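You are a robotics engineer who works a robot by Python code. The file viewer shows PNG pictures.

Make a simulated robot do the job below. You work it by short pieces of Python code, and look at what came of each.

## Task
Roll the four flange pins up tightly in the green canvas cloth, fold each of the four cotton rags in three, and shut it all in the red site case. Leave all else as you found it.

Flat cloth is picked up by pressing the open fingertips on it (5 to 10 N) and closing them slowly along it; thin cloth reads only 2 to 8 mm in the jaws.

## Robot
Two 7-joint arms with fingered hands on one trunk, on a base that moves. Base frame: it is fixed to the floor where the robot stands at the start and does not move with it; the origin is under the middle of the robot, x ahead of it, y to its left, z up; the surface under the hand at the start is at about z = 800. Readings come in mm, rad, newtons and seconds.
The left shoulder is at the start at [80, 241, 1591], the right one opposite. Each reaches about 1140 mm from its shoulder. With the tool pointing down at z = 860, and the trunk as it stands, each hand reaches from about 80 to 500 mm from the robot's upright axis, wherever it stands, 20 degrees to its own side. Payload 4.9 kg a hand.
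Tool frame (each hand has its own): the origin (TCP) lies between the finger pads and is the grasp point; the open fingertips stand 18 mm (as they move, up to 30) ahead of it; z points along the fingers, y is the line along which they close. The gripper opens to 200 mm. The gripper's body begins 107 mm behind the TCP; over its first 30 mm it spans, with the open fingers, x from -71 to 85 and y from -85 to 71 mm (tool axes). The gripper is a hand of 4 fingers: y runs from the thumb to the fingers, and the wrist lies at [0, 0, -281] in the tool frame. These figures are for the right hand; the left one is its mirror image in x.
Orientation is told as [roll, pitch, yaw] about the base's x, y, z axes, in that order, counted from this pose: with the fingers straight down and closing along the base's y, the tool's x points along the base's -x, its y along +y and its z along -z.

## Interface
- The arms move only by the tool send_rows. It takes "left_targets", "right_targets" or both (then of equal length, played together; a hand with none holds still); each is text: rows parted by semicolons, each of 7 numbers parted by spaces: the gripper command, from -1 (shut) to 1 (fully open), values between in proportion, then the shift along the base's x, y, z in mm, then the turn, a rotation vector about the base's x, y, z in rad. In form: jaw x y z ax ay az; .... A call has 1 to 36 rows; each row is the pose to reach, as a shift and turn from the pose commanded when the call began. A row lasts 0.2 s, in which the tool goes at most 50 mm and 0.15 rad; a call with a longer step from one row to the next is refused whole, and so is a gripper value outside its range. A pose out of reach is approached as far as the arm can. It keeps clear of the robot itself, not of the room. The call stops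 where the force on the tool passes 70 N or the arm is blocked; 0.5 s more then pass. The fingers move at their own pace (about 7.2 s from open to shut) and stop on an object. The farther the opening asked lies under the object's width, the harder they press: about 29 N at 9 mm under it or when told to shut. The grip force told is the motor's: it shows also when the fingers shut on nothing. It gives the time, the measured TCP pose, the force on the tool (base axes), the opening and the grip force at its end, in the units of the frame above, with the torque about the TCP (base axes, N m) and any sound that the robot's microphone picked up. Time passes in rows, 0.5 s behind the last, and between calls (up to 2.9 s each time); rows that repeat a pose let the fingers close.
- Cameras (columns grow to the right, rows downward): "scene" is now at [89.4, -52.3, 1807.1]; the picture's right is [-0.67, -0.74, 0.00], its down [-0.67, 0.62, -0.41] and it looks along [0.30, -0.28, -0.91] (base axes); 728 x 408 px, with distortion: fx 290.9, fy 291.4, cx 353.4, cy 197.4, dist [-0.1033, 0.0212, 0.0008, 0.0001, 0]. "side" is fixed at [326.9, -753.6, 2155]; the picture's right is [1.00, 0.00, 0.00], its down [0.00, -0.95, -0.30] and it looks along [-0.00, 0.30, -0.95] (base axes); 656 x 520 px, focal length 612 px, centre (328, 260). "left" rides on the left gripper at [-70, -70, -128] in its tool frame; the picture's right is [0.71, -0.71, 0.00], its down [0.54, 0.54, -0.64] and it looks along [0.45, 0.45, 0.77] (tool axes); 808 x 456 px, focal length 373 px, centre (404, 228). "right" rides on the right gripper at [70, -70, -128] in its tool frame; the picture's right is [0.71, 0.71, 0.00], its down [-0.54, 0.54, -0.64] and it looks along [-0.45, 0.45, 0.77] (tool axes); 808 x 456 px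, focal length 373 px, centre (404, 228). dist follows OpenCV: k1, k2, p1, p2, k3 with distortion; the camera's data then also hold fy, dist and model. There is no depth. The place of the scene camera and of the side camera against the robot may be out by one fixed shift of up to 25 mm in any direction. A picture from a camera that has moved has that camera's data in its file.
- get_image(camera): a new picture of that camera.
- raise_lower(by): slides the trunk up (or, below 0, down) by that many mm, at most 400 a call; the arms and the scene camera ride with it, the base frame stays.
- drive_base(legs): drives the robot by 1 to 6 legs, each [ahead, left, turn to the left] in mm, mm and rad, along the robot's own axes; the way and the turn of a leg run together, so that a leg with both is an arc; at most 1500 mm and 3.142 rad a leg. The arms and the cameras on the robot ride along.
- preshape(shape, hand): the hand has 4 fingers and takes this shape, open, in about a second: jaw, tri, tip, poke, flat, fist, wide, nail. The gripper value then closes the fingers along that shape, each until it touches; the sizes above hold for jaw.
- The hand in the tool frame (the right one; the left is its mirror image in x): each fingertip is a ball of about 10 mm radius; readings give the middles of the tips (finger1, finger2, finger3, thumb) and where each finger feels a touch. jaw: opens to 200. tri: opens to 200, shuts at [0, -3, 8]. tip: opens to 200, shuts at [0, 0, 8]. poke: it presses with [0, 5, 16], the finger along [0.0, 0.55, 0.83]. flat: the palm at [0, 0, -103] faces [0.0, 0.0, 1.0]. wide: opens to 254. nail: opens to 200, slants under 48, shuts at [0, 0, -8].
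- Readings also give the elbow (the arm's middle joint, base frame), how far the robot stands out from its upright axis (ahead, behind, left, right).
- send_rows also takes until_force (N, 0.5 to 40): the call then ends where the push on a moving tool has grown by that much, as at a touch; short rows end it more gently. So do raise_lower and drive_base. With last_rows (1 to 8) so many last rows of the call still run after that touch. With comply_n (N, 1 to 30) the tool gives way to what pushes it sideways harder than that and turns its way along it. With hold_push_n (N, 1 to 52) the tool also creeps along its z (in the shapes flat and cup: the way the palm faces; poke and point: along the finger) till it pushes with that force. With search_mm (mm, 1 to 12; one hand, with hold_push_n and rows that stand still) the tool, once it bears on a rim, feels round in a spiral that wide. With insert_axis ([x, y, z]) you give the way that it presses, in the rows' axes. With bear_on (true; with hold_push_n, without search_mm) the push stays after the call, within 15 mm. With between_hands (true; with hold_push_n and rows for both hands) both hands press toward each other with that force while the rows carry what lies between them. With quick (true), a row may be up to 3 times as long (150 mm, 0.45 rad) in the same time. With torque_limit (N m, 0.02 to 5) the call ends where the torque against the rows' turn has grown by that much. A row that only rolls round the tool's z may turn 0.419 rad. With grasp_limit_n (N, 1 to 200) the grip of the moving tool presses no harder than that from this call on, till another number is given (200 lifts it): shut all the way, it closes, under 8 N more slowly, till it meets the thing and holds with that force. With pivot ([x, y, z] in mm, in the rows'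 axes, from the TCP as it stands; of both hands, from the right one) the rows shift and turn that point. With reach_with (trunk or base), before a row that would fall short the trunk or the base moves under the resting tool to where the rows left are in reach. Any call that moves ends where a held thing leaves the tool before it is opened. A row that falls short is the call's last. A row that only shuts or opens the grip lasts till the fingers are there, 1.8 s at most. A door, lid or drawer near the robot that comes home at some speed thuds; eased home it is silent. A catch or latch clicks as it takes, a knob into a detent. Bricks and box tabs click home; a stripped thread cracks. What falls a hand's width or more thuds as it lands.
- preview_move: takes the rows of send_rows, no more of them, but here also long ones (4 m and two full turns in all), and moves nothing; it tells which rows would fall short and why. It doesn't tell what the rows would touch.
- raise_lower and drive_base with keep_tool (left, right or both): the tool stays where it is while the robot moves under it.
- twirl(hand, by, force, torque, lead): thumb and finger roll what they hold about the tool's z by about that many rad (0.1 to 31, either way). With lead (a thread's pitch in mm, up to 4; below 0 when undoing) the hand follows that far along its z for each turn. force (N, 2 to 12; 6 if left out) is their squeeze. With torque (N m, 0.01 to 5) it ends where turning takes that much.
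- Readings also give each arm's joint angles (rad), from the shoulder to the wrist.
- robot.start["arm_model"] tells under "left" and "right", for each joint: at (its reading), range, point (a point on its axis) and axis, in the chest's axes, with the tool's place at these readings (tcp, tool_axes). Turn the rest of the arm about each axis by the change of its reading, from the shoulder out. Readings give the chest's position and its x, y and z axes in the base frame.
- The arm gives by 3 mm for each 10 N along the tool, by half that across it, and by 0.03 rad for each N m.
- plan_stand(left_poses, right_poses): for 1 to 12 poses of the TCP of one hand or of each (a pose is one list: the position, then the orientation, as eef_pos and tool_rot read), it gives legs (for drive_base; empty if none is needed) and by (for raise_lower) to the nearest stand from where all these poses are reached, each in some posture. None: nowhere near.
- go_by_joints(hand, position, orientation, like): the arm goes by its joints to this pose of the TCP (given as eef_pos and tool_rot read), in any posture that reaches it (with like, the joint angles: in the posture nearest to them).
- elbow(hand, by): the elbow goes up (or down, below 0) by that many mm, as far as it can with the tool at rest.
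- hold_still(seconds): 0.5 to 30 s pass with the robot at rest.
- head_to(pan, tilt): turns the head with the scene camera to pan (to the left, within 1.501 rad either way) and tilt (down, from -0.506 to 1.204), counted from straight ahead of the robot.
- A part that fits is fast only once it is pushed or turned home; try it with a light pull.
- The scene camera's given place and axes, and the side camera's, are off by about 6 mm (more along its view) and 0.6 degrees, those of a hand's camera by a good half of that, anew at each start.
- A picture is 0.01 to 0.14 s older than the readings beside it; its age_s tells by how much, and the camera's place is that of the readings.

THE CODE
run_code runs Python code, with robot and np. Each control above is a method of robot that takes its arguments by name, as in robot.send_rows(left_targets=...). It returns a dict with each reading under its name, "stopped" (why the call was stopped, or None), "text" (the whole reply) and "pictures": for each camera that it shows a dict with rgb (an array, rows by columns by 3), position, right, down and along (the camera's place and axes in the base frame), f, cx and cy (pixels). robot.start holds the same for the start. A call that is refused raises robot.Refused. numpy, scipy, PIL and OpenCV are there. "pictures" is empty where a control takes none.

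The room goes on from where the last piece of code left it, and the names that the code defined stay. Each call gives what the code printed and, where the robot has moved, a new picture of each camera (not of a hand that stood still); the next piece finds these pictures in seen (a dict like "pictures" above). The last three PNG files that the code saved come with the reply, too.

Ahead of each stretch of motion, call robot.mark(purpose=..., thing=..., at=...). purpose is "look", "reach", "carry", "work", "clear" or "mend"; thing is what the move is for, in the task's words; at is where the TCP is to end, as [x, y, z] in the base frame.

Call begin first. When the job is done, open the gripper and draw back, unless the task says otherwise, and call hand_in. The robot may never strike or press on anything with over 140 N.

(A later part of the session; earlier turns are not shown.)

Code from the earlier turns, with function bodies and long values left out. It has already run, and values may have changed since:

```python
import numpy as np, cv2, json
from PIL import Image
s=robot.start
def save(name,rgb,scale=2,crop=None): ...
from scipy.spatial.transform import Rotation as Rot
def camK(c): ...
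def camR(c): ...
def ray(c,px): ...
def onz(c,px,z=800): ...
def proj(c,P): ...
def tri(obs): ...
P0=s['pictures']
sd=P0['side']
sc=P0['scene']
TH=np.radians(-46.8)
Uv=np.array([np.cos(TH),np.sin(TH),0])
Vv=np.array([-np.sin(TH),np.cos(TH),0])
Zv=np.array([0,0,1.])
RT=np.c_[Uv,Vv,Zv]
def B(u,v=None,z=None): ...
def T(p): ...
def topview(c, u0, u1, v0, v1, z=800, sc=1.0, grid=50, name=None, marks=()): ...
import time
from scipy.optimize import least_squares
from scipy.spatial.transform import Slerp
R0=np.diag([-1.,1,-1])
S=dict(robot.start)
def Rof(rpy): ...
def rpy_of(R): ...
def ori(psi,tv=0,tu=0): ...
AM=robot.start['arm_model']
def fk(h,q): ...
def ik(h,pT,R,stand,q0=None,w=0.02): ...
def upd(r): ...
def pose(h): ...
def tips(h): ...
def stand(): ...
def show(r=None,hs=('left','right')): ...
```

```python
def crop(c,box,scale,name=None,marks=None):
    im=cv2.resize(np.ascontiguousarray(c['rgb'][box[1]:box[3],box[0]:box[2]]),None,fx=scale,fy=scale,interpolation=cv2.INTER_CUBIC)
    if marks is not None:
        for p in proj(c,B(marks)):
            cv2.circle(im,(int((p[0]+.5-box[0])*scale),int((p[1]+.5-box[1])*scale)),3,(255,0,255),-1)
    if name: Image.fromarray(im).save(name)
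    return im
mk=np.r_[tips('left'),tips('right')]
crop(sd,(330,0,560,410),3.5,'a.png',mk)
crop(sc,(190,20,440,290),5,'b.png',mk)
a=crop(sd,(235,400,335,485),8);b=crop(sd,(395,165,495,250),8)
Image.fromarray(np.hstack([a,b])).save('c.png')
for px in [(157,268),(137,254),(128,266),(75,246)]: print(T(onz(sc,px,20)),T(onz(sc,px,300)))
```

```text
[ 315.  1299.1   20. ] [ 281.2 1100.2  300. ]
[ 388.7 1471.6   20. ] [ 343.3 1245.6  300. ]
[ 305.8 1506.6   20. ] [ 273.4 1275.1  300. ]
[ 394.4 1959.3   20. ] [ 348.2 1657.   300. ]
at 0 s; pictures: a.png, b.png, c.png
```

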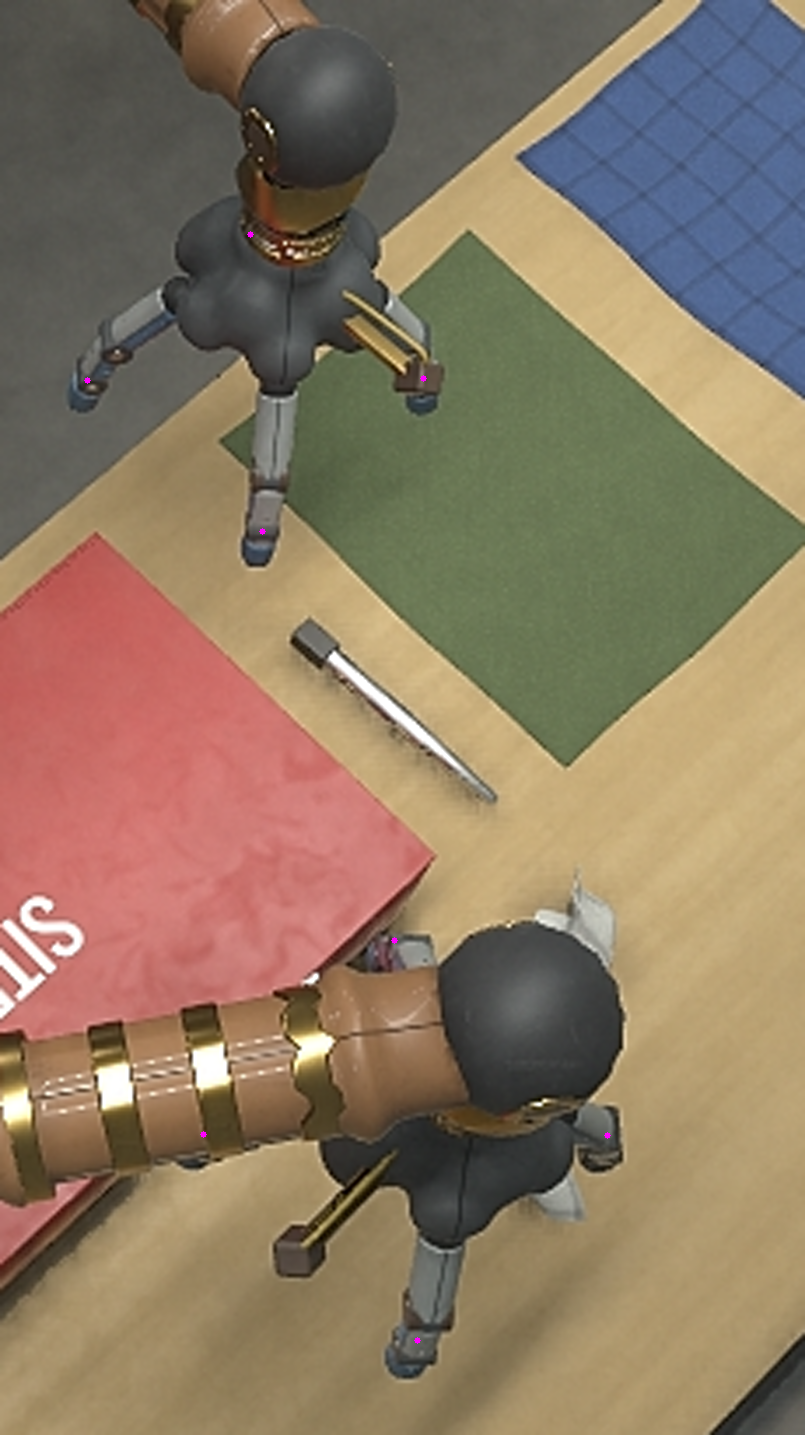

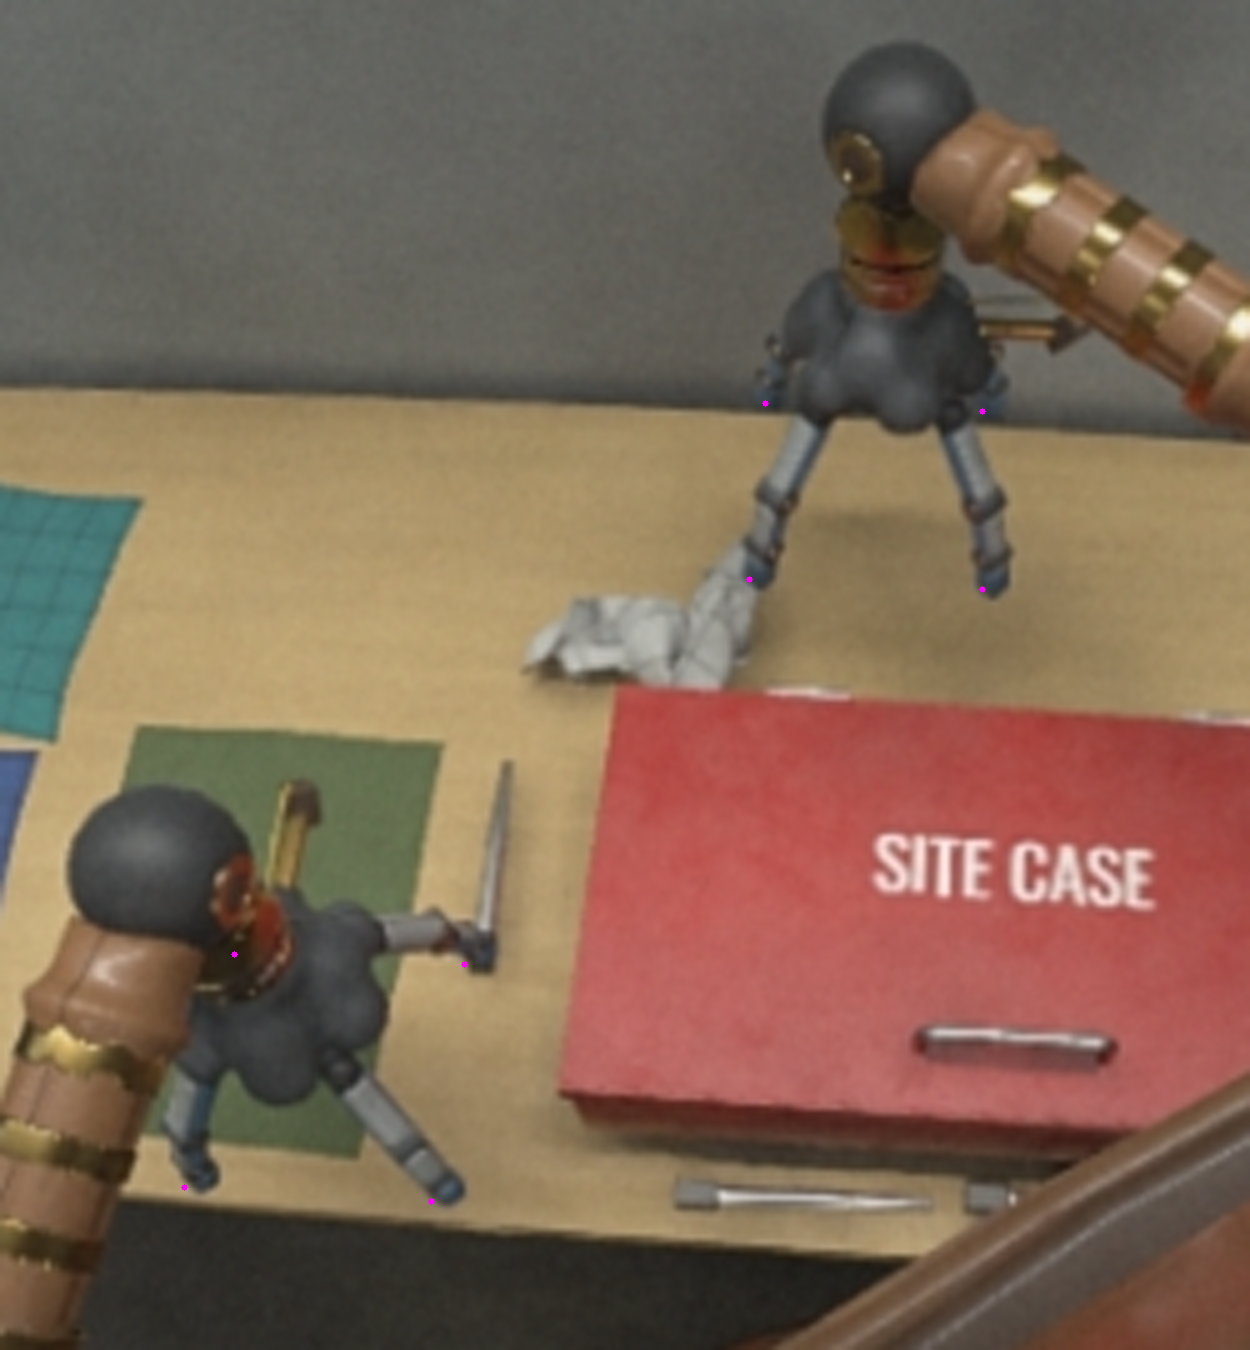

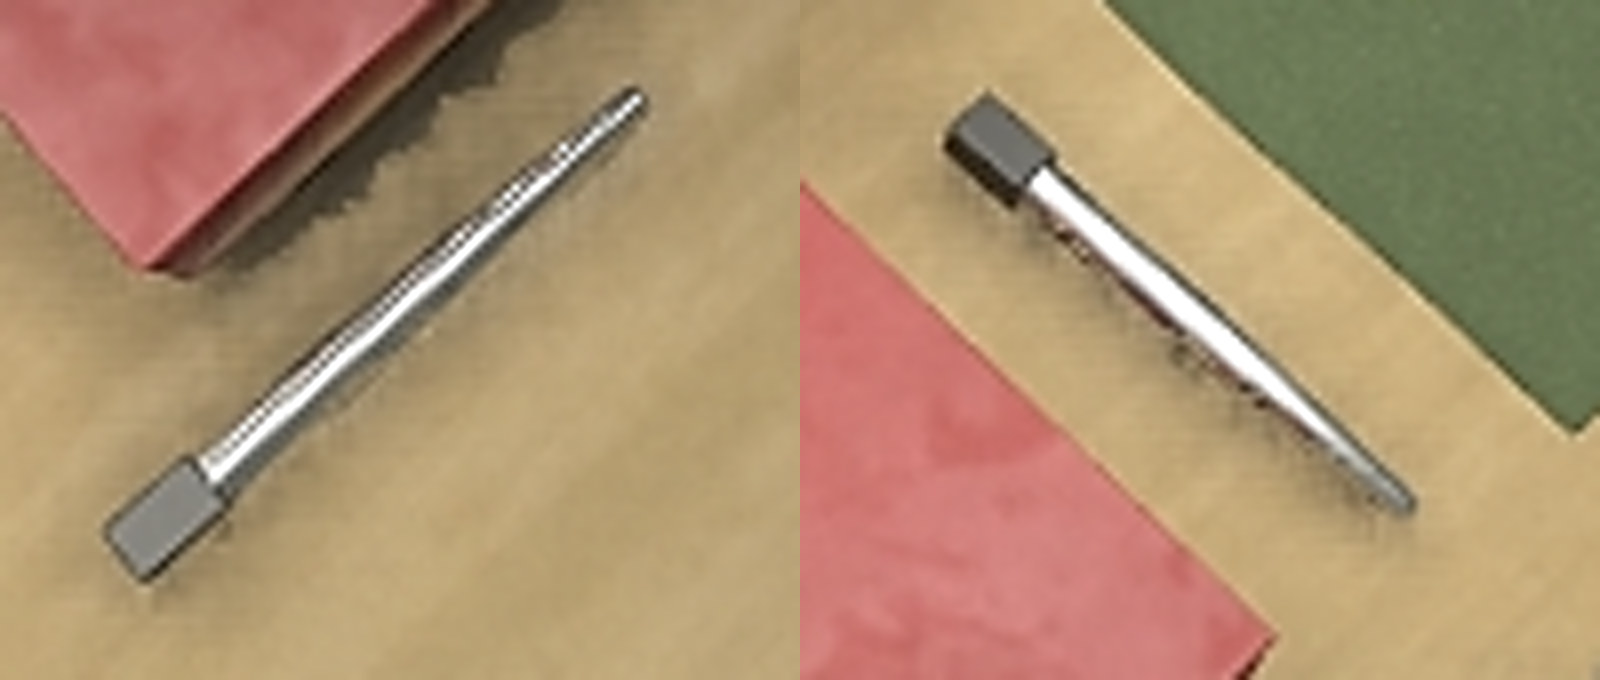

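```python
# --- correct fixed cameras from the fingertips
tl,tr=tips('left'),tips('right')
def nearest(c,px):
    P=np.r_[tl,tr];d=np.linalg.norm(proj(c,B(P))-px,axis=1);return P[d.argmin()]
obs_sd=[np.array([330+x/3.5-.5,y/3.5-.5]) for x,y in [(83,397),(258,550),(422,400),(404,1360),(600,1155)]]
obs_sc=[np.array([190+x/5-.5,20+y/5-.5]) for x,y in [(200,1175),(448,1187),(760,572),(992,580)]]
def fit(c,obs):
    P=B(np.array([nearest(c,o) for o in obs]))
    f=lambda d:np.r_[(proj(dict(c,position=c['position']+d),P)-obs).ravel(),d/12]
    r=least_squares(f,np.zeros(3));return r.x,r.fun
OFF={}
for n,c,o in (('side',sd,obs_sd),('scene',sc,obs_sc)):
    OFF[n],res=fit(c,o);print(n,T(OFF[n]),res)
OFFT={n:T(OFF[n]) for n in OFF}
def cam(n,fresh=False):
    c=dict(robot.get_image(camera=n)['pictures'][n] if fresh else seen[n])
    if n in OFFT: c['position']=np.array(c['position'])+B(OFFT[n])
    return c
# --- paths
JAW={'left':200.,'right':200.};WMAX={'left':200.,'right':200.}
def rowtext(h,seq):
    p0,Rr=pose(h);out=[]
    for p,R,w in seq:
        d=B(p)-p0;rv=Rot.from_matrix(R@Rr.T).as_rotvec()
        out.append('%.4f %.2f %.2f %.2f %.4f %.4f %.4f'%(np.clip(2*w/WMAX[h]-1,-1,1),*d,*rv))
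    return '; '.join(out)
def fill(h,wps):
    p,R=pose(h);cur=[T(p),R,JAW[h]];L=[tuple(cur)]
    for wp in wps:
        wp=list(wp)+[None]*(3-len(wp))
        cur=[np.array(wp[0],float) if wp[0] is not None else cur[0],wp[1] if wp[1] is not None else cur[1],wp[2] if wp[2] is not None else cur[2]]
        L.append(tuple(cur))
    return L
def seglen(L,step,astep):
    return np.array([max(np.linalg.norm(b[0]-a[0])/step,Rot.from_matrix(b[1]@a[1].T).magnitude()/astep,1e-3) for a,b in zip(L,L[1:])])
def sample(L,sl,N,smooth):
    cs=np.r_[0,np.cumsum(sl)];n=N-2*smooth
    t=np.linspace(0,cs[-1],n+1)
    P=np.array([np.interp(t,cs,[l[0][i] for l in L]) for i in range(3)]).T
    Q=Slerp(cs,Rot.from_matrix(np.array([l[1] for l in L])))(np.clip(t,0,cs[-1]))
    W=np.array([L[min(len(L)-1,max(1,np.searchsorted(cs,x-1e-6)))][2] for x in t])
    X=np.c_[P,(Q*Q[0].inv()).as_rotvec()]
    for _ in range(smooth):
        X=np.r_[X[:1],X[:1],X,X[-1:],X[-1:]];X=.25*X[:-2]+.5*X[1:-1]+.25*X[2:];W=np.r_[W[:1],W,W[-1:]]
    return [(x[:3],(Rot.from_rotvec(x[3:])*Q[0]).as_matrix(),w) for x,w in zip(X,W)][1:]
def play(left=None,right=None,preview=False,quiet=False,**kw):
    a={}
    if left is not None:a['left_targets']=rowtext('left',left)
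    if right is not None:a['right_targets']=rowtext('right',right)
    if preview:
        r=robot.preview_move(**a);print(r['text']);return r
    r=robot.send_rows(**a,**kw)
    if left is not None:JAW['left']=left[-1][2]
    if right is not None:JAW['right']=right[-1][2]
    if quiet:
        upd(r)
        if r.get('stopped'):print('STOPPED:',r['stopped'])
    else: show(r,[h for h,x in (('left',left),('right',right)) if x is not None])
    return r
def go(left=None,right=None,step=45,astep=.135,smooth=1,sync=False,hold=0,**kw):
    Ls={h:fill(h,w) for h,w in (('left',left),('right',right)) if w is not None}
    sl={h:seglen(L,step,astep) for h,L in Ls.items()}
    if sync:
        m=np.maximum(sl['left'],sl['right']);sl={h:m for h in sl}
    N=int(max(np.ceil(x.sum()) for x in sl.values()))+2*smooth
    seq={h:sample(Ls[h],sl[h],N,smooth) for h in Ls}
    for h in seq: seq[h]+= [seq[h][-1]]*hold
    N+=hold
    if kw.get('preview'):
        k=int(np.ceil(N/36));return play(**{h:seq[h][::-1][::k][::-1] for h in seq},**kw)
    for i in range(0,N,36):
        r=play(**{h:seq[h][i:i+36] for h in seq},**kw)
        if r.get('stopped'):break
    return r
def mark(purpose,thing,at): robot.mark(purpose=purpose,thing=thing,at=[float(x) for x in B(at)])
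def drive_to(u,v,hd=0,**kw):
    su,sv,sh,_=stand();a=np.radians(hd-sh);d=np.array([u-su,v-sv]);c,s_=np.cos(np.radians(sh)),np.sin(np.radians(sh))
    d=np.array([c*d[0]+s_*d[1],-s_*d[0]+c*d[1]])
    if abs(a)>1e-3:
        M=np.array([[np.sin(a),-(1-np.cos(a))],[1-np.cos(a),np.sin(a)]])/a;d=np.linalg.solve(M,d)
    r=robot.drive_base(legs=[[float(d[0]),float(d[1]),float(a)]],**kw);show(r);return r
t0=time.time()
mark('reach','flange pin',(525,322,915))
go(left=[((430,340,950),ori(0),50),((525,322,915),ori(-45),50)],right=[(None,None,50)])
print(time.time()-t0)
drive_to(-70,150,0,keep_tool='both')
print(time.time()-t0)
```

```text
side [-4.5  8.6  7.5] [-0.2  0.7 -0.3 -0.  -1.2 -0.7  1.6 -0.  -0.1 -0.   0.3  0.8  0.6]
scene [-9.4  6.6  2.8] [ 0.  -0.1 -0.5  0.2  0.2 -0.1  0.1  0.2 -0.1  0.9  0.2]
  > left joints allow a turn about the tool's z of: [4.363, -2.094]
  > right joints allow a turn about the tool's z of: [5.061, -1.92]
left T [523.2 322.1 915.6] psi,tv,tu [-45.   0.  -0.] F [-1.9 -0.7 -0.4] w 50.2 g 0.1 q [0.02, 0.89, -1.54, 1.2, 0.91, -1.36, 1.21]
right T [ 753.9   44.1 1023.5] psi,tv,tu [46.8  0.2  0.1] F [-0.4  0.3 -1.8] w 50.6 g 0.0 q [1.54, 0.8, -1.57, 1.77, 0.81, -1.71, -1.4]
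t 4.0 stand [  -5.7    3.7   46.9 1591.3]
1.3176462650299072
left T [522.4 323.7 915.6] psi,tv,tu [-44.5   0.1  -0.2] F [-0.6 -0.2 -0.6] w 50.2 g 0.0 q [0.96, 0.75, -1.78, 1.67, 0.73, -1.5, 1.62]
right T [ 755.5   48.2 1024.1] psi,tv,tu [47.2  0.3  0.1] F [-0.1 -0.3 -1.6] w 50.6 g 0.1 q [0.3, 1.04, -1.32, 0.98, 1.0, -1.47, -1.74]
t 11.1 stand [ -62.6  143.4    0.4 1590.9]
3.2410476207733154
at 11 s; pictures: scene, right, left, side
```

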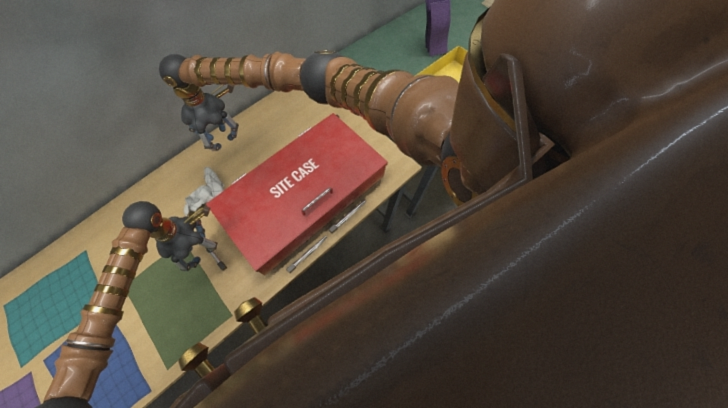

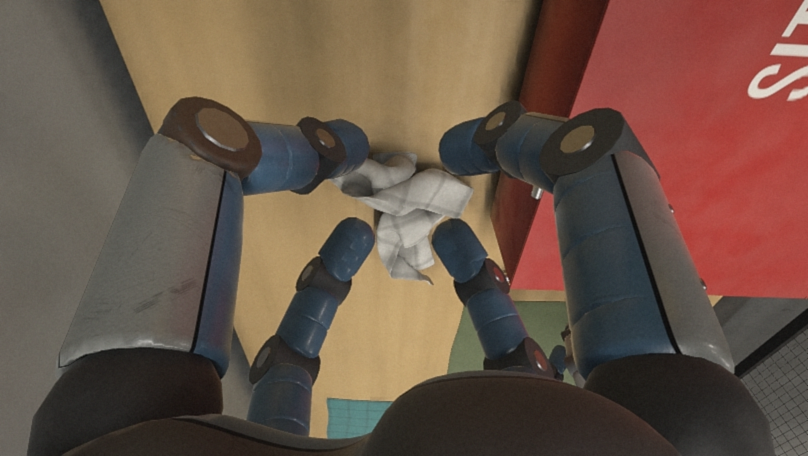

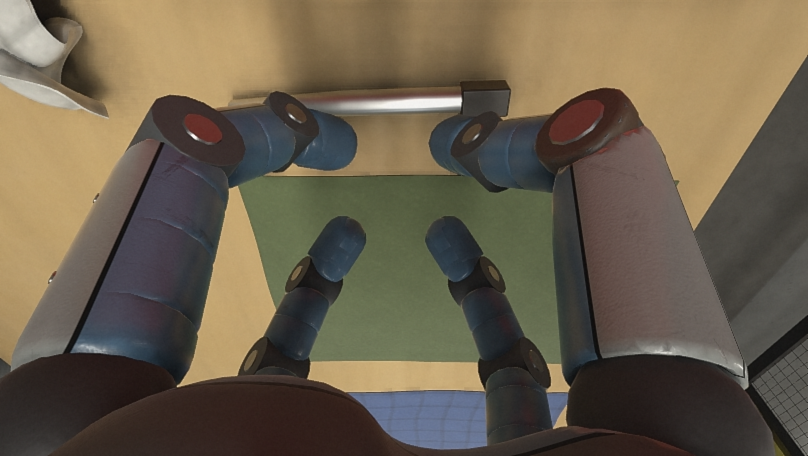

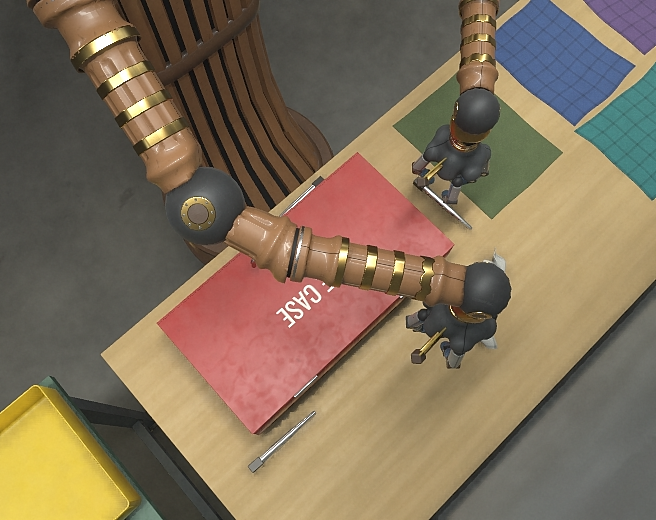

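```python
mark('reach','flange pin',(525,322,915))
show(robot.raise_lower(by=-150,keep_tool='both'))
r=robot.head_to(pan=0,tilt=1.1);upd(r)
cl=cam('left',True);cs=cam('scene',True);cd=cam('side',True)
def toolray(h,c,px):
    p,R=pose(h);return R.T@(c['position']-p),R.T@ray(c,px)
def onplane(h,c,px,ax,val):
    o,v=toolray(h,c,px);return o+v*(val-o[ax])/v[ax]
print(S['left_fingertips'])
for n,px in dict(kn=(203,128),dj=(296,113)).items(): print(n,onplane('left',cl,px,1,-13),onplane('left',cl,px,0,-13))
for n,px in dict(kn=(577,122),dj=(471,135)).items(): print(n,onplane('left',cl,px,1,-13),onplane('left',cl,px,0,-13))
topview(cl,400,700,230,420,809,4,grid=10,name='a.png')
topview(cs,250,450,-300,200,809,3,grid=10,name='b.png')
topview(cd,250,750,-450,400,809,1.8,grid=50,name='c.png')
```

```text
left T [521.9 323.9 916.3] psi,tv,tu [-44.5  -0.   -0.2] F [-0.7  0.3  0. ] w 50.2 g 0.1 q [0.94, 0.86, -1.62, 1.93, 0.88, -1.76, 1.72]
right T [ 755.3   47.9 1024.7] psi,tv,tu [47.2  0.3  0.1] F [ 0.6 -0.3 -0.5] w 50.6 g 0.1 q [0.36, 1.17, -1.26, 1.2, 1.08, -1.69, -1.65]
t 14.0 stand [ -62.5  143.3    0.4 1440.3]
[[-35.6, 0.2, 8.6], [-0.1, 35.2, 8.0], [35.2, -0.1, 8.4], [0.1, -35.3, 7.8]]
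kn [-76.4 -13.  -48.7] [ -13.  -604.4 -851. ]
dj [-60.5 -13.  -13.9] [-13.  276.5 551.4]
kn [-1553.6   -13.  -2367.1] [-13.  -73.7 -41.8]
dj [ 63.8 -13.  150.3] [-13.  -46.5  -9.4]
at 16 s; pictures: scene, side, a.png, b.png, c.png
```

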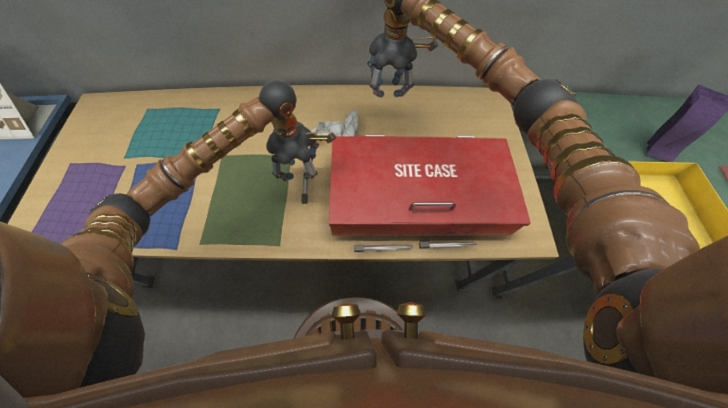

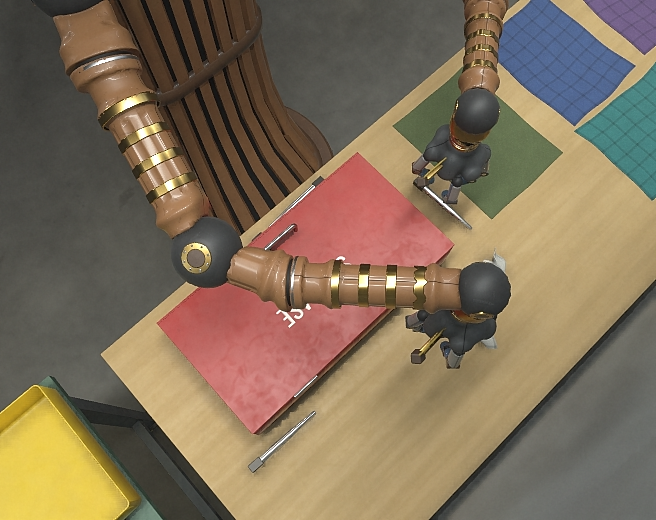

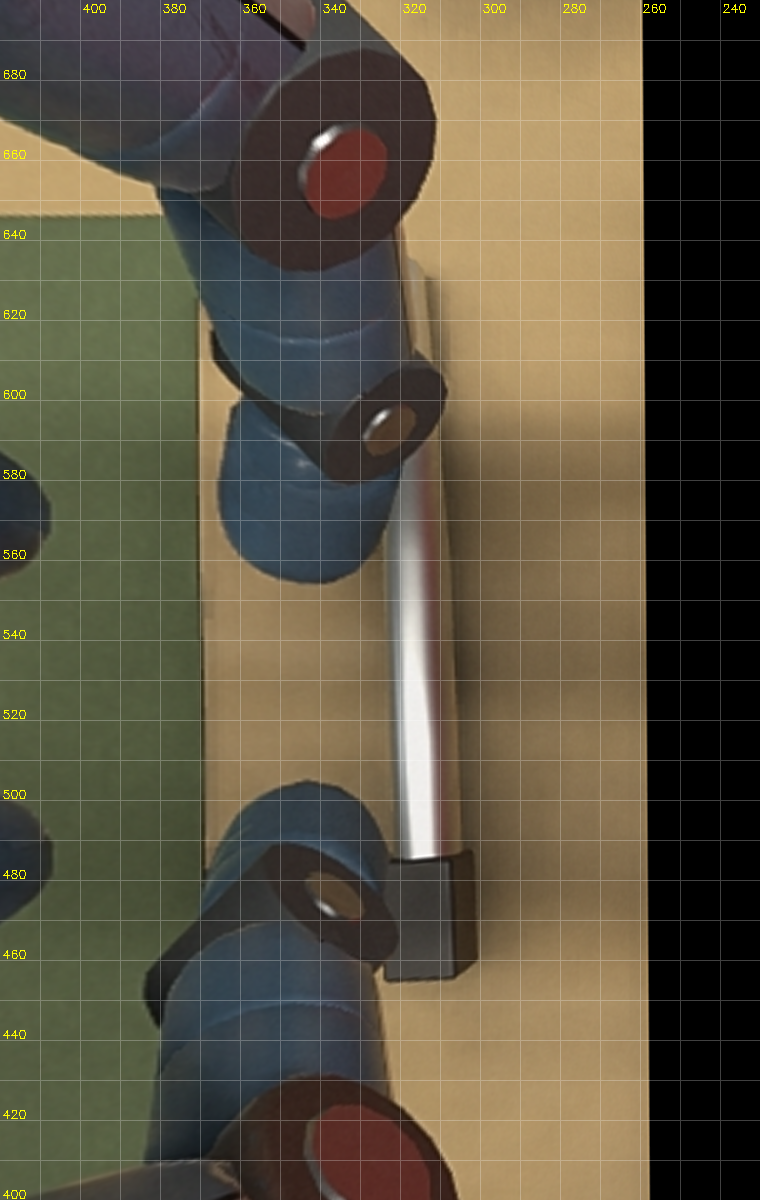

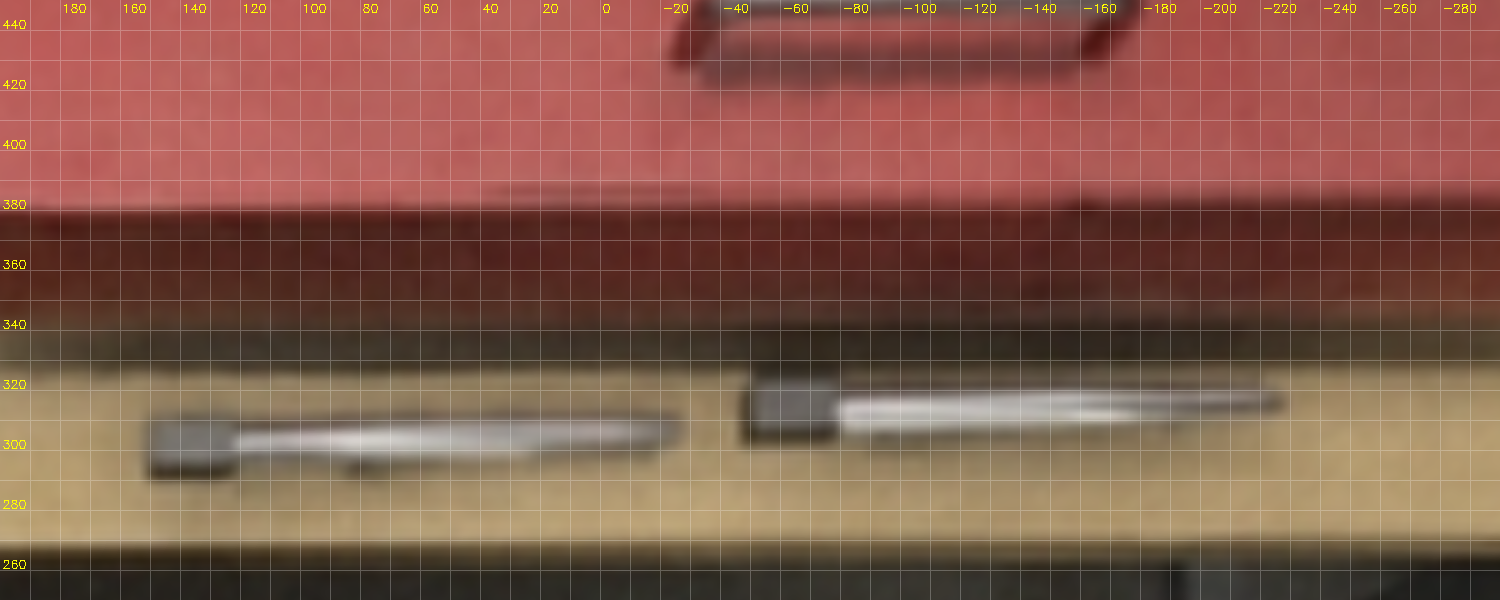

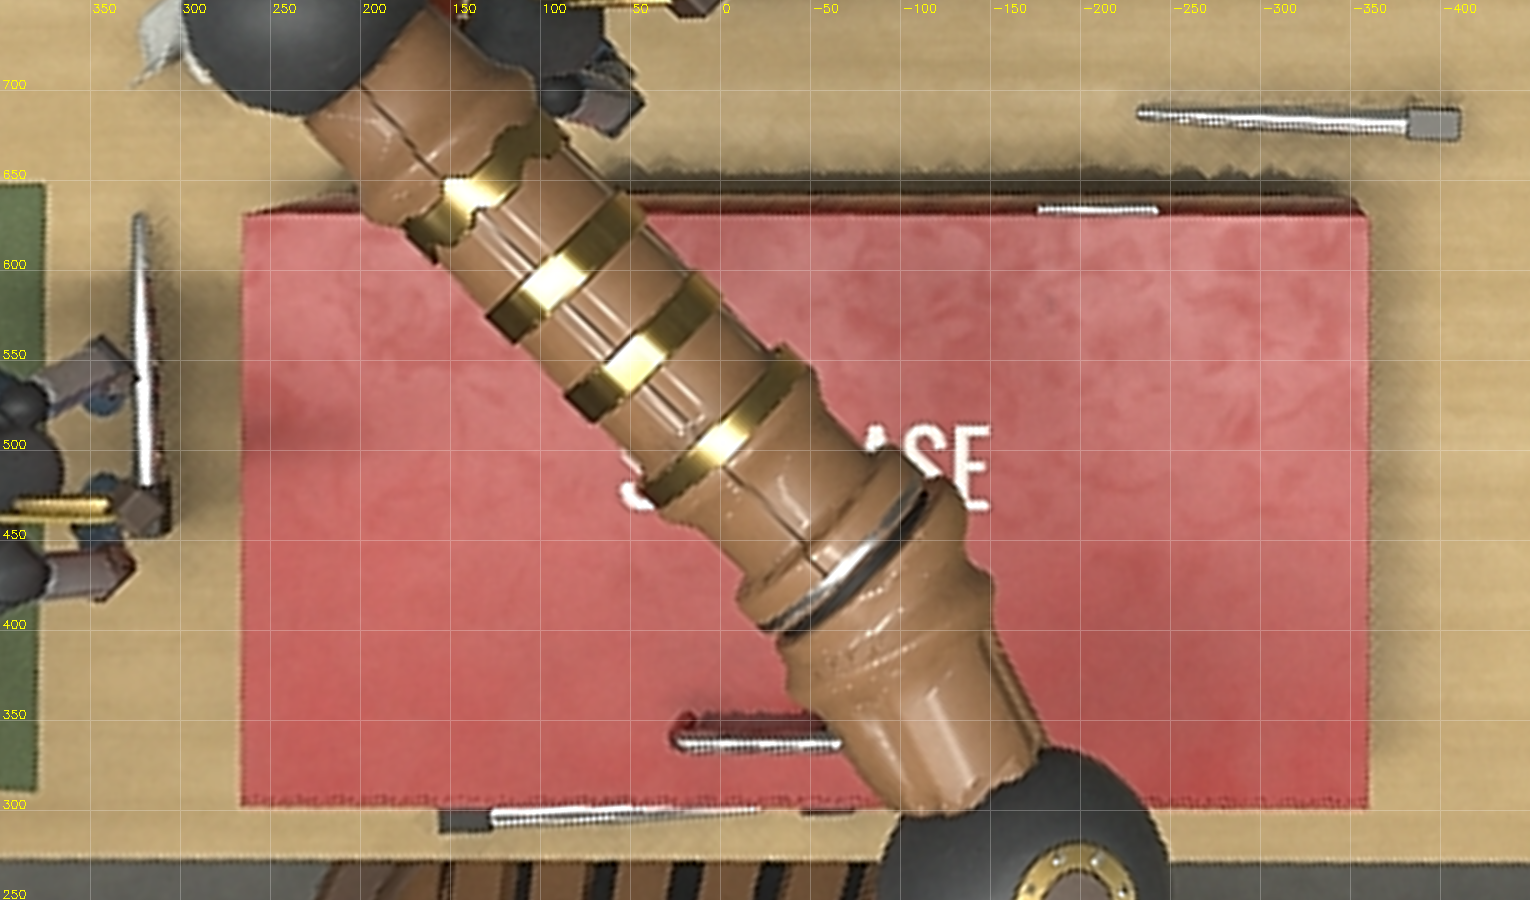

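```python
mark('reach','flange pin',(528,315,819))
go(left=[((528,315,875),ori(-44),50),((528,315,836),ori(-44),50)],right=[((735,-325,960),ori(45),170)])
r=go(left=[((528,315,808),None,50)],step=3,smooth=0,until_force=5)
print(tips('left'))
```

```text
> left joints allow a turn about the tool's z of: [5.061, -1.745]
  > right joints allow a turn about the tool's z of: [5.585, -0.873]
left T [528.  313.9 836. ] psi,tv,tu [-44.    0.2  -0.1] F [-0.9  1.   0. ] w 50.2 g 0.0 q [0.93, 0.79, -1.69, 1.78, 0.78, -1.63, 1.67]
right T [ 734.2 -326.6  959.3] psi,tv,tu [45.3 -0.   0.2] F [-0.5  0.6 -1.3] w 168.2 g 0.0 q [0.86, 1.12, -1.31, 1.13, 1.06, -1.59, -2.15]
t 18.3 stand [ -62.6  143.4    0.4 1440.8]
STOPPED: stopped in row 8 (left hand): the force on the tool changed by as much as was asked; the commanded pose now lies on the row's line, as far along as the tool got
  > left_touch: [-, -, [32.7, 6.0, 19.1], -]
  > left joints allow a turn about the tool's z of: [5.061, -1.745]
  > stopped in row 8 (left hand): the force on the tool changed by as much as was asked; the commanded pose now lies on the row's line, as far along as the tool got
left T [528.1 315.  819.4] psi,tv,tu [-44.    0.2  -0.1] F [-0.6  0.5  0.3] w 50.4 g 0.1 q [0.93, 0.78, -1.71, 1.75, 0.77, -1.6, 1.66]
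t 20.5 stand [ -62.5  143.3    0.4 1440.6]
[[553.8 290.4 810.7]
 [552.5 340.2 811.3]
 [502.6 339.4 811.1]
 [503.4 289.7 811.7]]
at 21 s; pictures: scene, right, left, side
```

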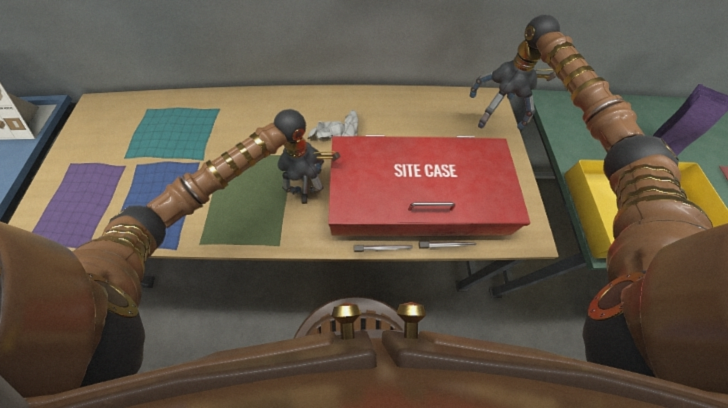

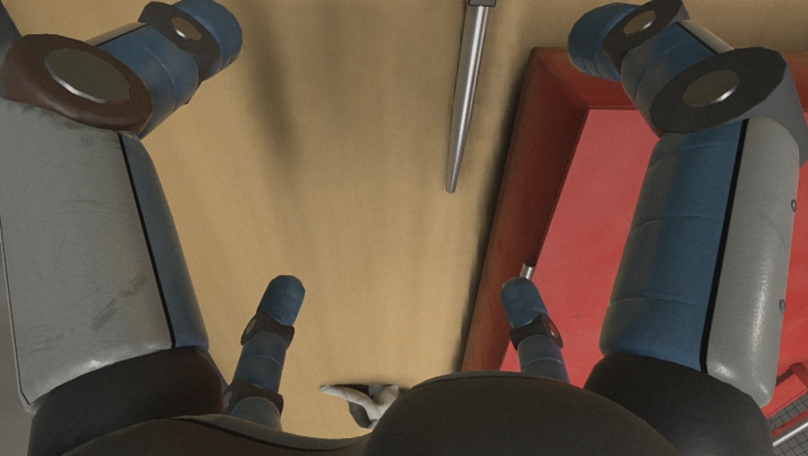

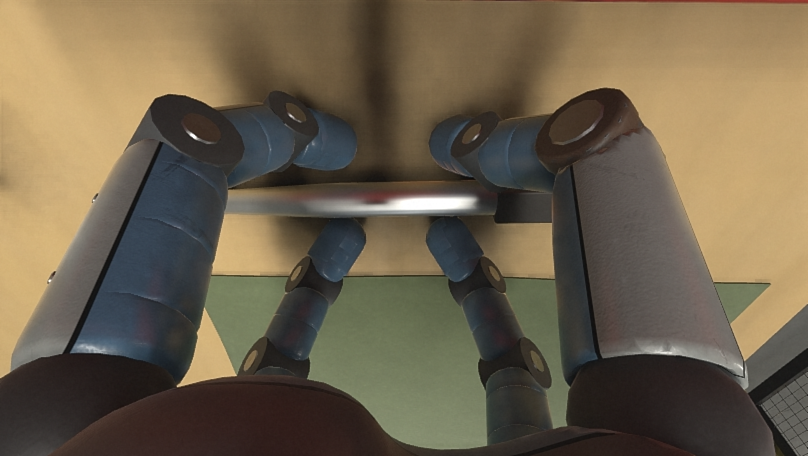

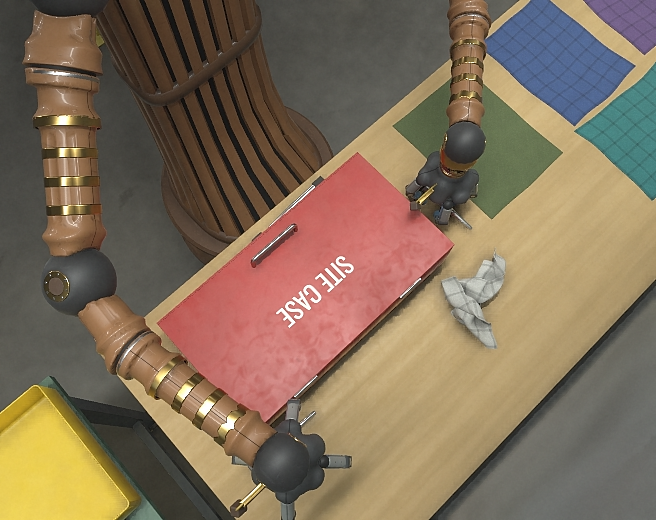

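```python
def grip(h,w,n=1,**kw):
    p,R=pose(h);return play(**{h:[(T(p),R,w)]*n},**kw)
mark('reach','flange pin',(528,315,819))
grip('left',0,1,grasp_limit_n=20)
print(tips('left'))
mark('carry','flange pin',(556,482,821))
go(left=[((530,325,850),None,0),((535,360,865),ori(-25),0)],step=25)
print(tips('left'))
```

```text
> left_mean force: [-0.12, 1.78, 1.17]
  > left_touch: [[-6.3, 0.3, 6.4], [0.1, 16.8, 9.7], [13.9, 2.9, 6.6], [3.2, -9.2, 7.1]]
  > right_mean force: [0.05, 0.57, -1.0]
  > left joints allow a turn about the tool's z of: [5.061, -1.745]
left T [527.4 314.3 819.3] psi,tv,tu [-44.   -0.2   0.2] F [-1.9  1.1 -1.1] w 22.1 g 20.3 q [0.93, 0.78, -1.71, 1.76, 0.76, -1.6, 1.67]
t 22.6 stand [ -62.5  143.3    0.4 1440.7]
[[533.4 304.2 813.9]
 [539.  330.5 815.7]
 [518.5 331.  816. ]
 [517.6 304.6 812.8]]
  > left_touch: [[-5.8, 1.4, 7.6], [-0.8, 16.0, 8.6], [15.4, 0.4, 8.1], [2.9, -8.5, 7.4]]
  > left joints allow a turn about the tool's z of: [5.236, -1.571]
left T [535.7 360.4 864.9] psi,tv,tu [-24.8  -0.1  -0.2] F [-1.7  1.2 -2.3] w 21.2 g 20.1 q [1.01, 0.76, -1.62, 1.82, 0.77, -1.71, 1.89]
t 24.3 stand [ -62.5  143.3    0.4 1440.8]
[[545.6 354.  859.5]
 [540.1 380.6 859.3]
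 [520.3 372.9 859.7]
 [529.7 348.  858.5]]
at 24 s; pictures: scene, left, side
```

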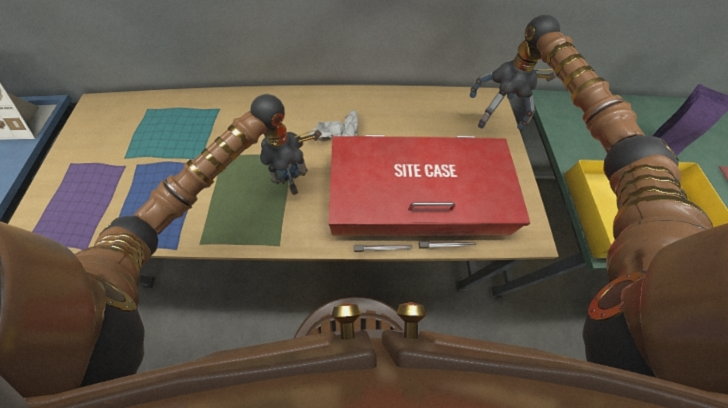

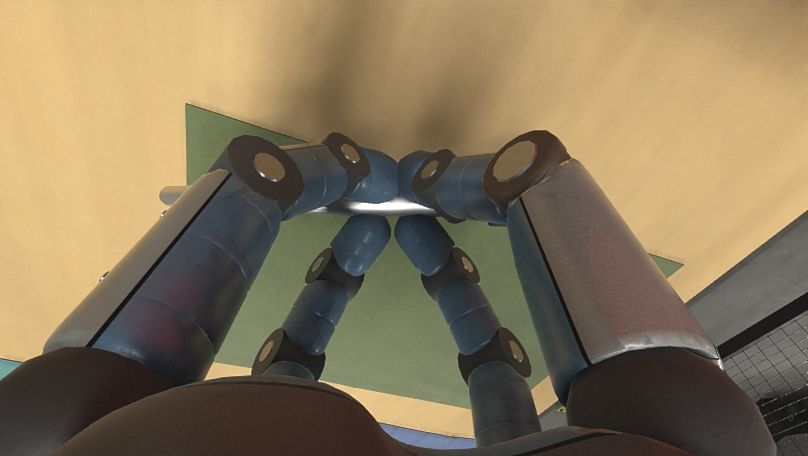

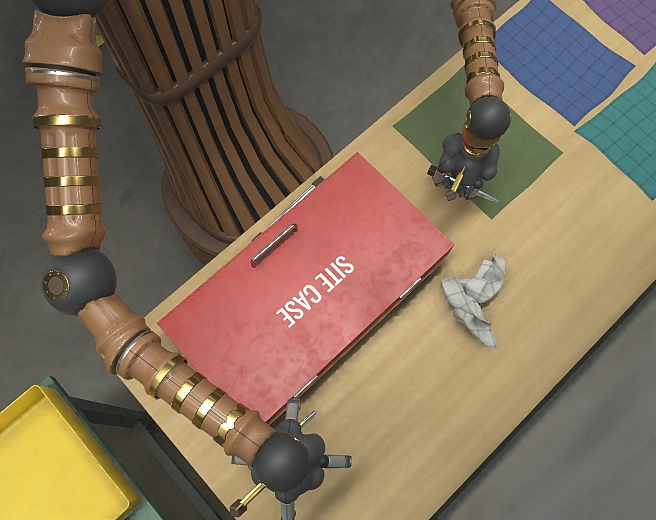

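```python
def grid_small(): pass
mark('carry','flange pin',(560,482,821))
go(left=[((552,440,860),ori(20),0),((560,482,842),ori(45),0),((560,482,830),None,0)],step=35)
r=go(left=[((560,482,812),None,0)],step=3,smooth=0,until_force=5)
print(tips('left'))
cl=cam('left',True)
topview(cl,400,700,330,680,809,3,grid=10,name='a.png')
```

```text
> left_touch: [[-7.8, 2.2, 6.6], [-1.3, 17.1, 10.4], [15.2, -0.2, 8.0], [2.3, -9.3, 6.6]]
  > left joints allow a turn about the tool's z of: [6.109, -0.524]
left T [559.6 482.6 829.9] psi,tv,tu [44.5 -0.1 -0.1] F [-2.4  0.1 -3.3] w 21.6 g 20.2 q [1.13, 0.57, -1.37, 1.67, 0.57, -1.76, 2.67]
t 27.4 stand [ -62.5  143.3    0.4 1440.7]
STOPPED: stopped in row 5 (left hand): the force on the tool changed by as much as was asked; the commanded pose now lies on the row's line, as far along as the tool got
  > left_touch: [[-6.7, 2.6, 7.0], [-0.7, 16.8, 9.2], [15.0, -0.2, 7.3], [3.3, -9.8, 7.2]]
  > left joints allow a turn about the tool's z of: [6.109, -0.524]
  > stopped in row 5 (left hand): the force on the tool changed by as much as was asked; the commanded pose now lies on the row's line, as far along as the tool got
left T [560.6 481.7 820.9] psi,tv,tu [44.5 -0.1 -0.2] F [-0.   0.3 -2.5] w 21.6 g 20.2 q [1.12, 0.56, -1.37, 1.65, 0.56, -1.74, 2.66]
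t 28.9 stand [ -62.5  143.3    0.4 1440.7]
[[570.6 489.6 815.2]
 [543.2 494.6 816. ]
 [542.7 472.5 816. ]
 [569.5 473.2 814.3]]
at 29 s; pictures: scene, left, side, a.png
```

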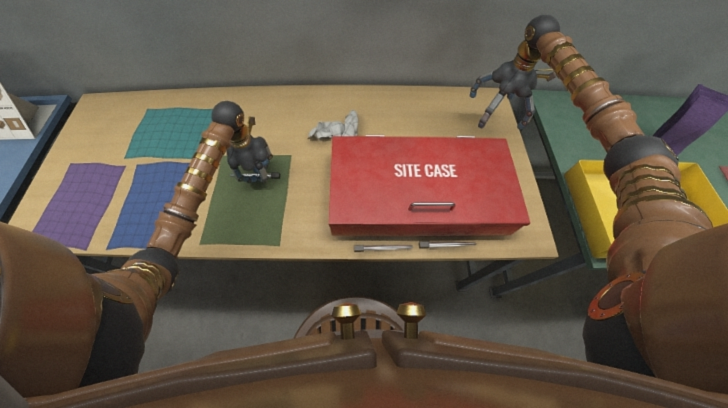

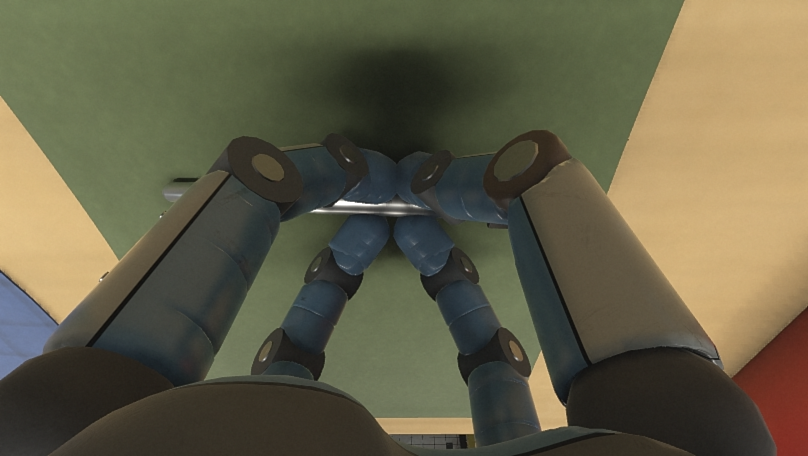

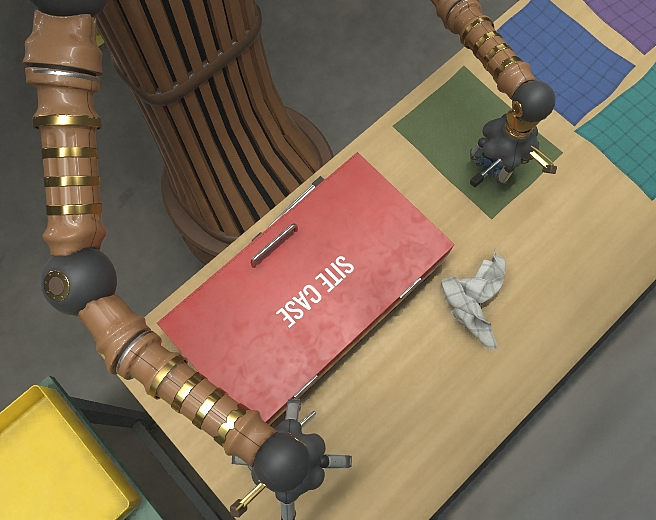

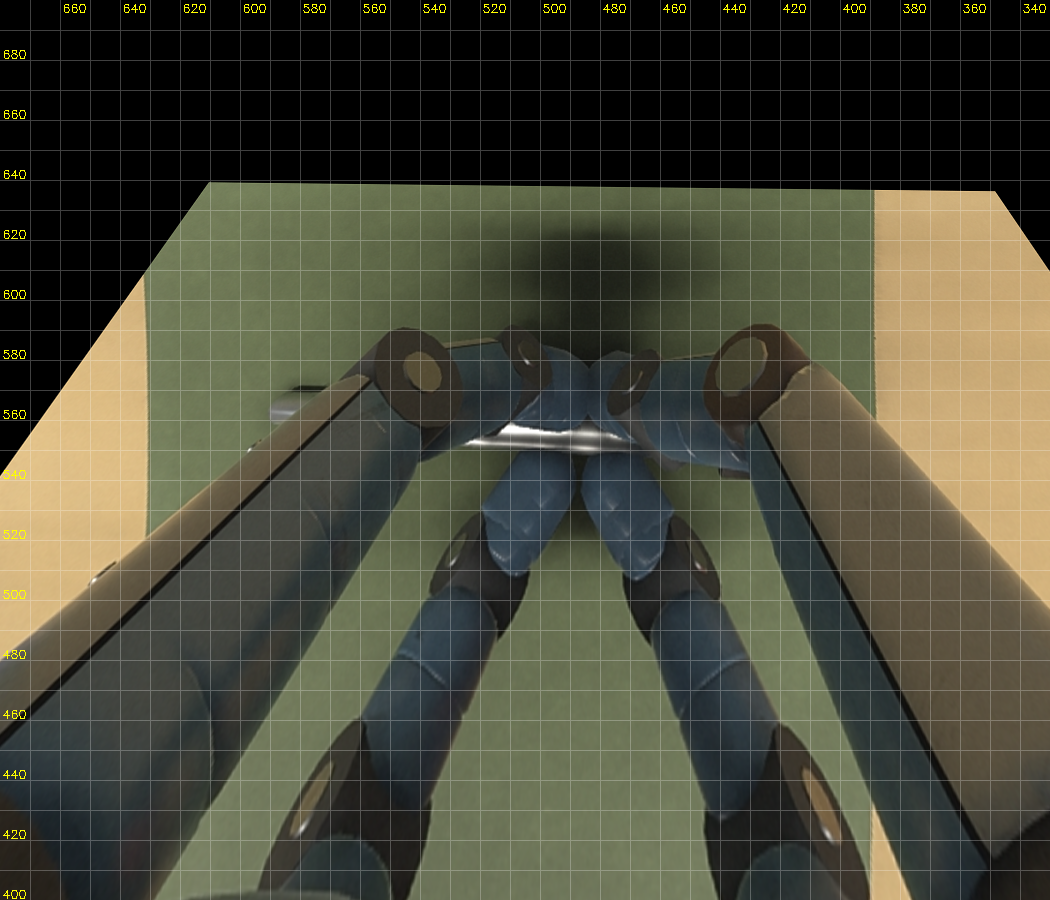

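```python
mark('carry','flange pin',(560,482,822))
play(left=[(np.array([560,482,822.]),ori(48.5),0)],quiet=True)
mark('clear','flange pin',(560,482,870))
p=np.array([560,482,823.])
play(left=[(p,ori(48.5),42)],quiet=True)
play(left=[(p+[0,0,8],ori(48.5),50),(p+[0,0,28],ori(48.5),70),(p+[-8,0,50],ori(46),90)],quiet=True)
mark('reach','flange pin',(265,65,950))
go(left=[((400,400,950),ori(0,-6),150),((262,180,965),ori(-40,-13),150),((255,66,950),ori(-46.5,-14),150)])
# knuckle model from earlier pictures (left camera, tool frame)
cT=dict(position=np.array([-70,-70,-128.]),right=np.array([.7071,-.7071,0]),down=np.array([.5417,.5417,-.6428]),along=np.array([.4545,.4545,.766]),f=372.8,cx=404,cy=228)
def pl(px,ax,val):
    v=ray(cT,px);o=cT['position'];return o+v*(val-o[ax])/v[ax]
for w,a,b in ((200,(68,73),(689,70)),(168,(87,74),(709,88)),(50,(203,128),(577,122)),(21,(266,166),(516,160))):
    print(w,pl(a,1,-13),pl(b,0,-13))
cl=cam('left',True)
topview(cl,220,420,-60,260,809,4,grid=10,name='a.png')
```

```text
> left joints allow a turn about the tool's z of: [6.283, -0.349]
left T [255.6  66.2 950.8] psi,tv,tu [-46.5 -13.8   0.3] F [-1.   1.5  0. ] w 148.0 g 0.1 q [0.33, 0.75, -1.87, 2.33, 0.53, -2.02, 2.62]
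t 35.8 stand [ -62.6  143.4    0.4 1439.9]
200 [-96.8 -13.  -60. ] [-13.  -93.5 -50.7]
168 [-95.4 -13.  -57.3] [-13.  -92.5 -58.8]
50 [-75.9 -13.  -50.5] [-13.  -72.5 -42. ]
21 [-60.7 -13.  -48.5] [-13.  -55.6 -39.4]
at 36 s; pictures: scene, left, side, a.png
```

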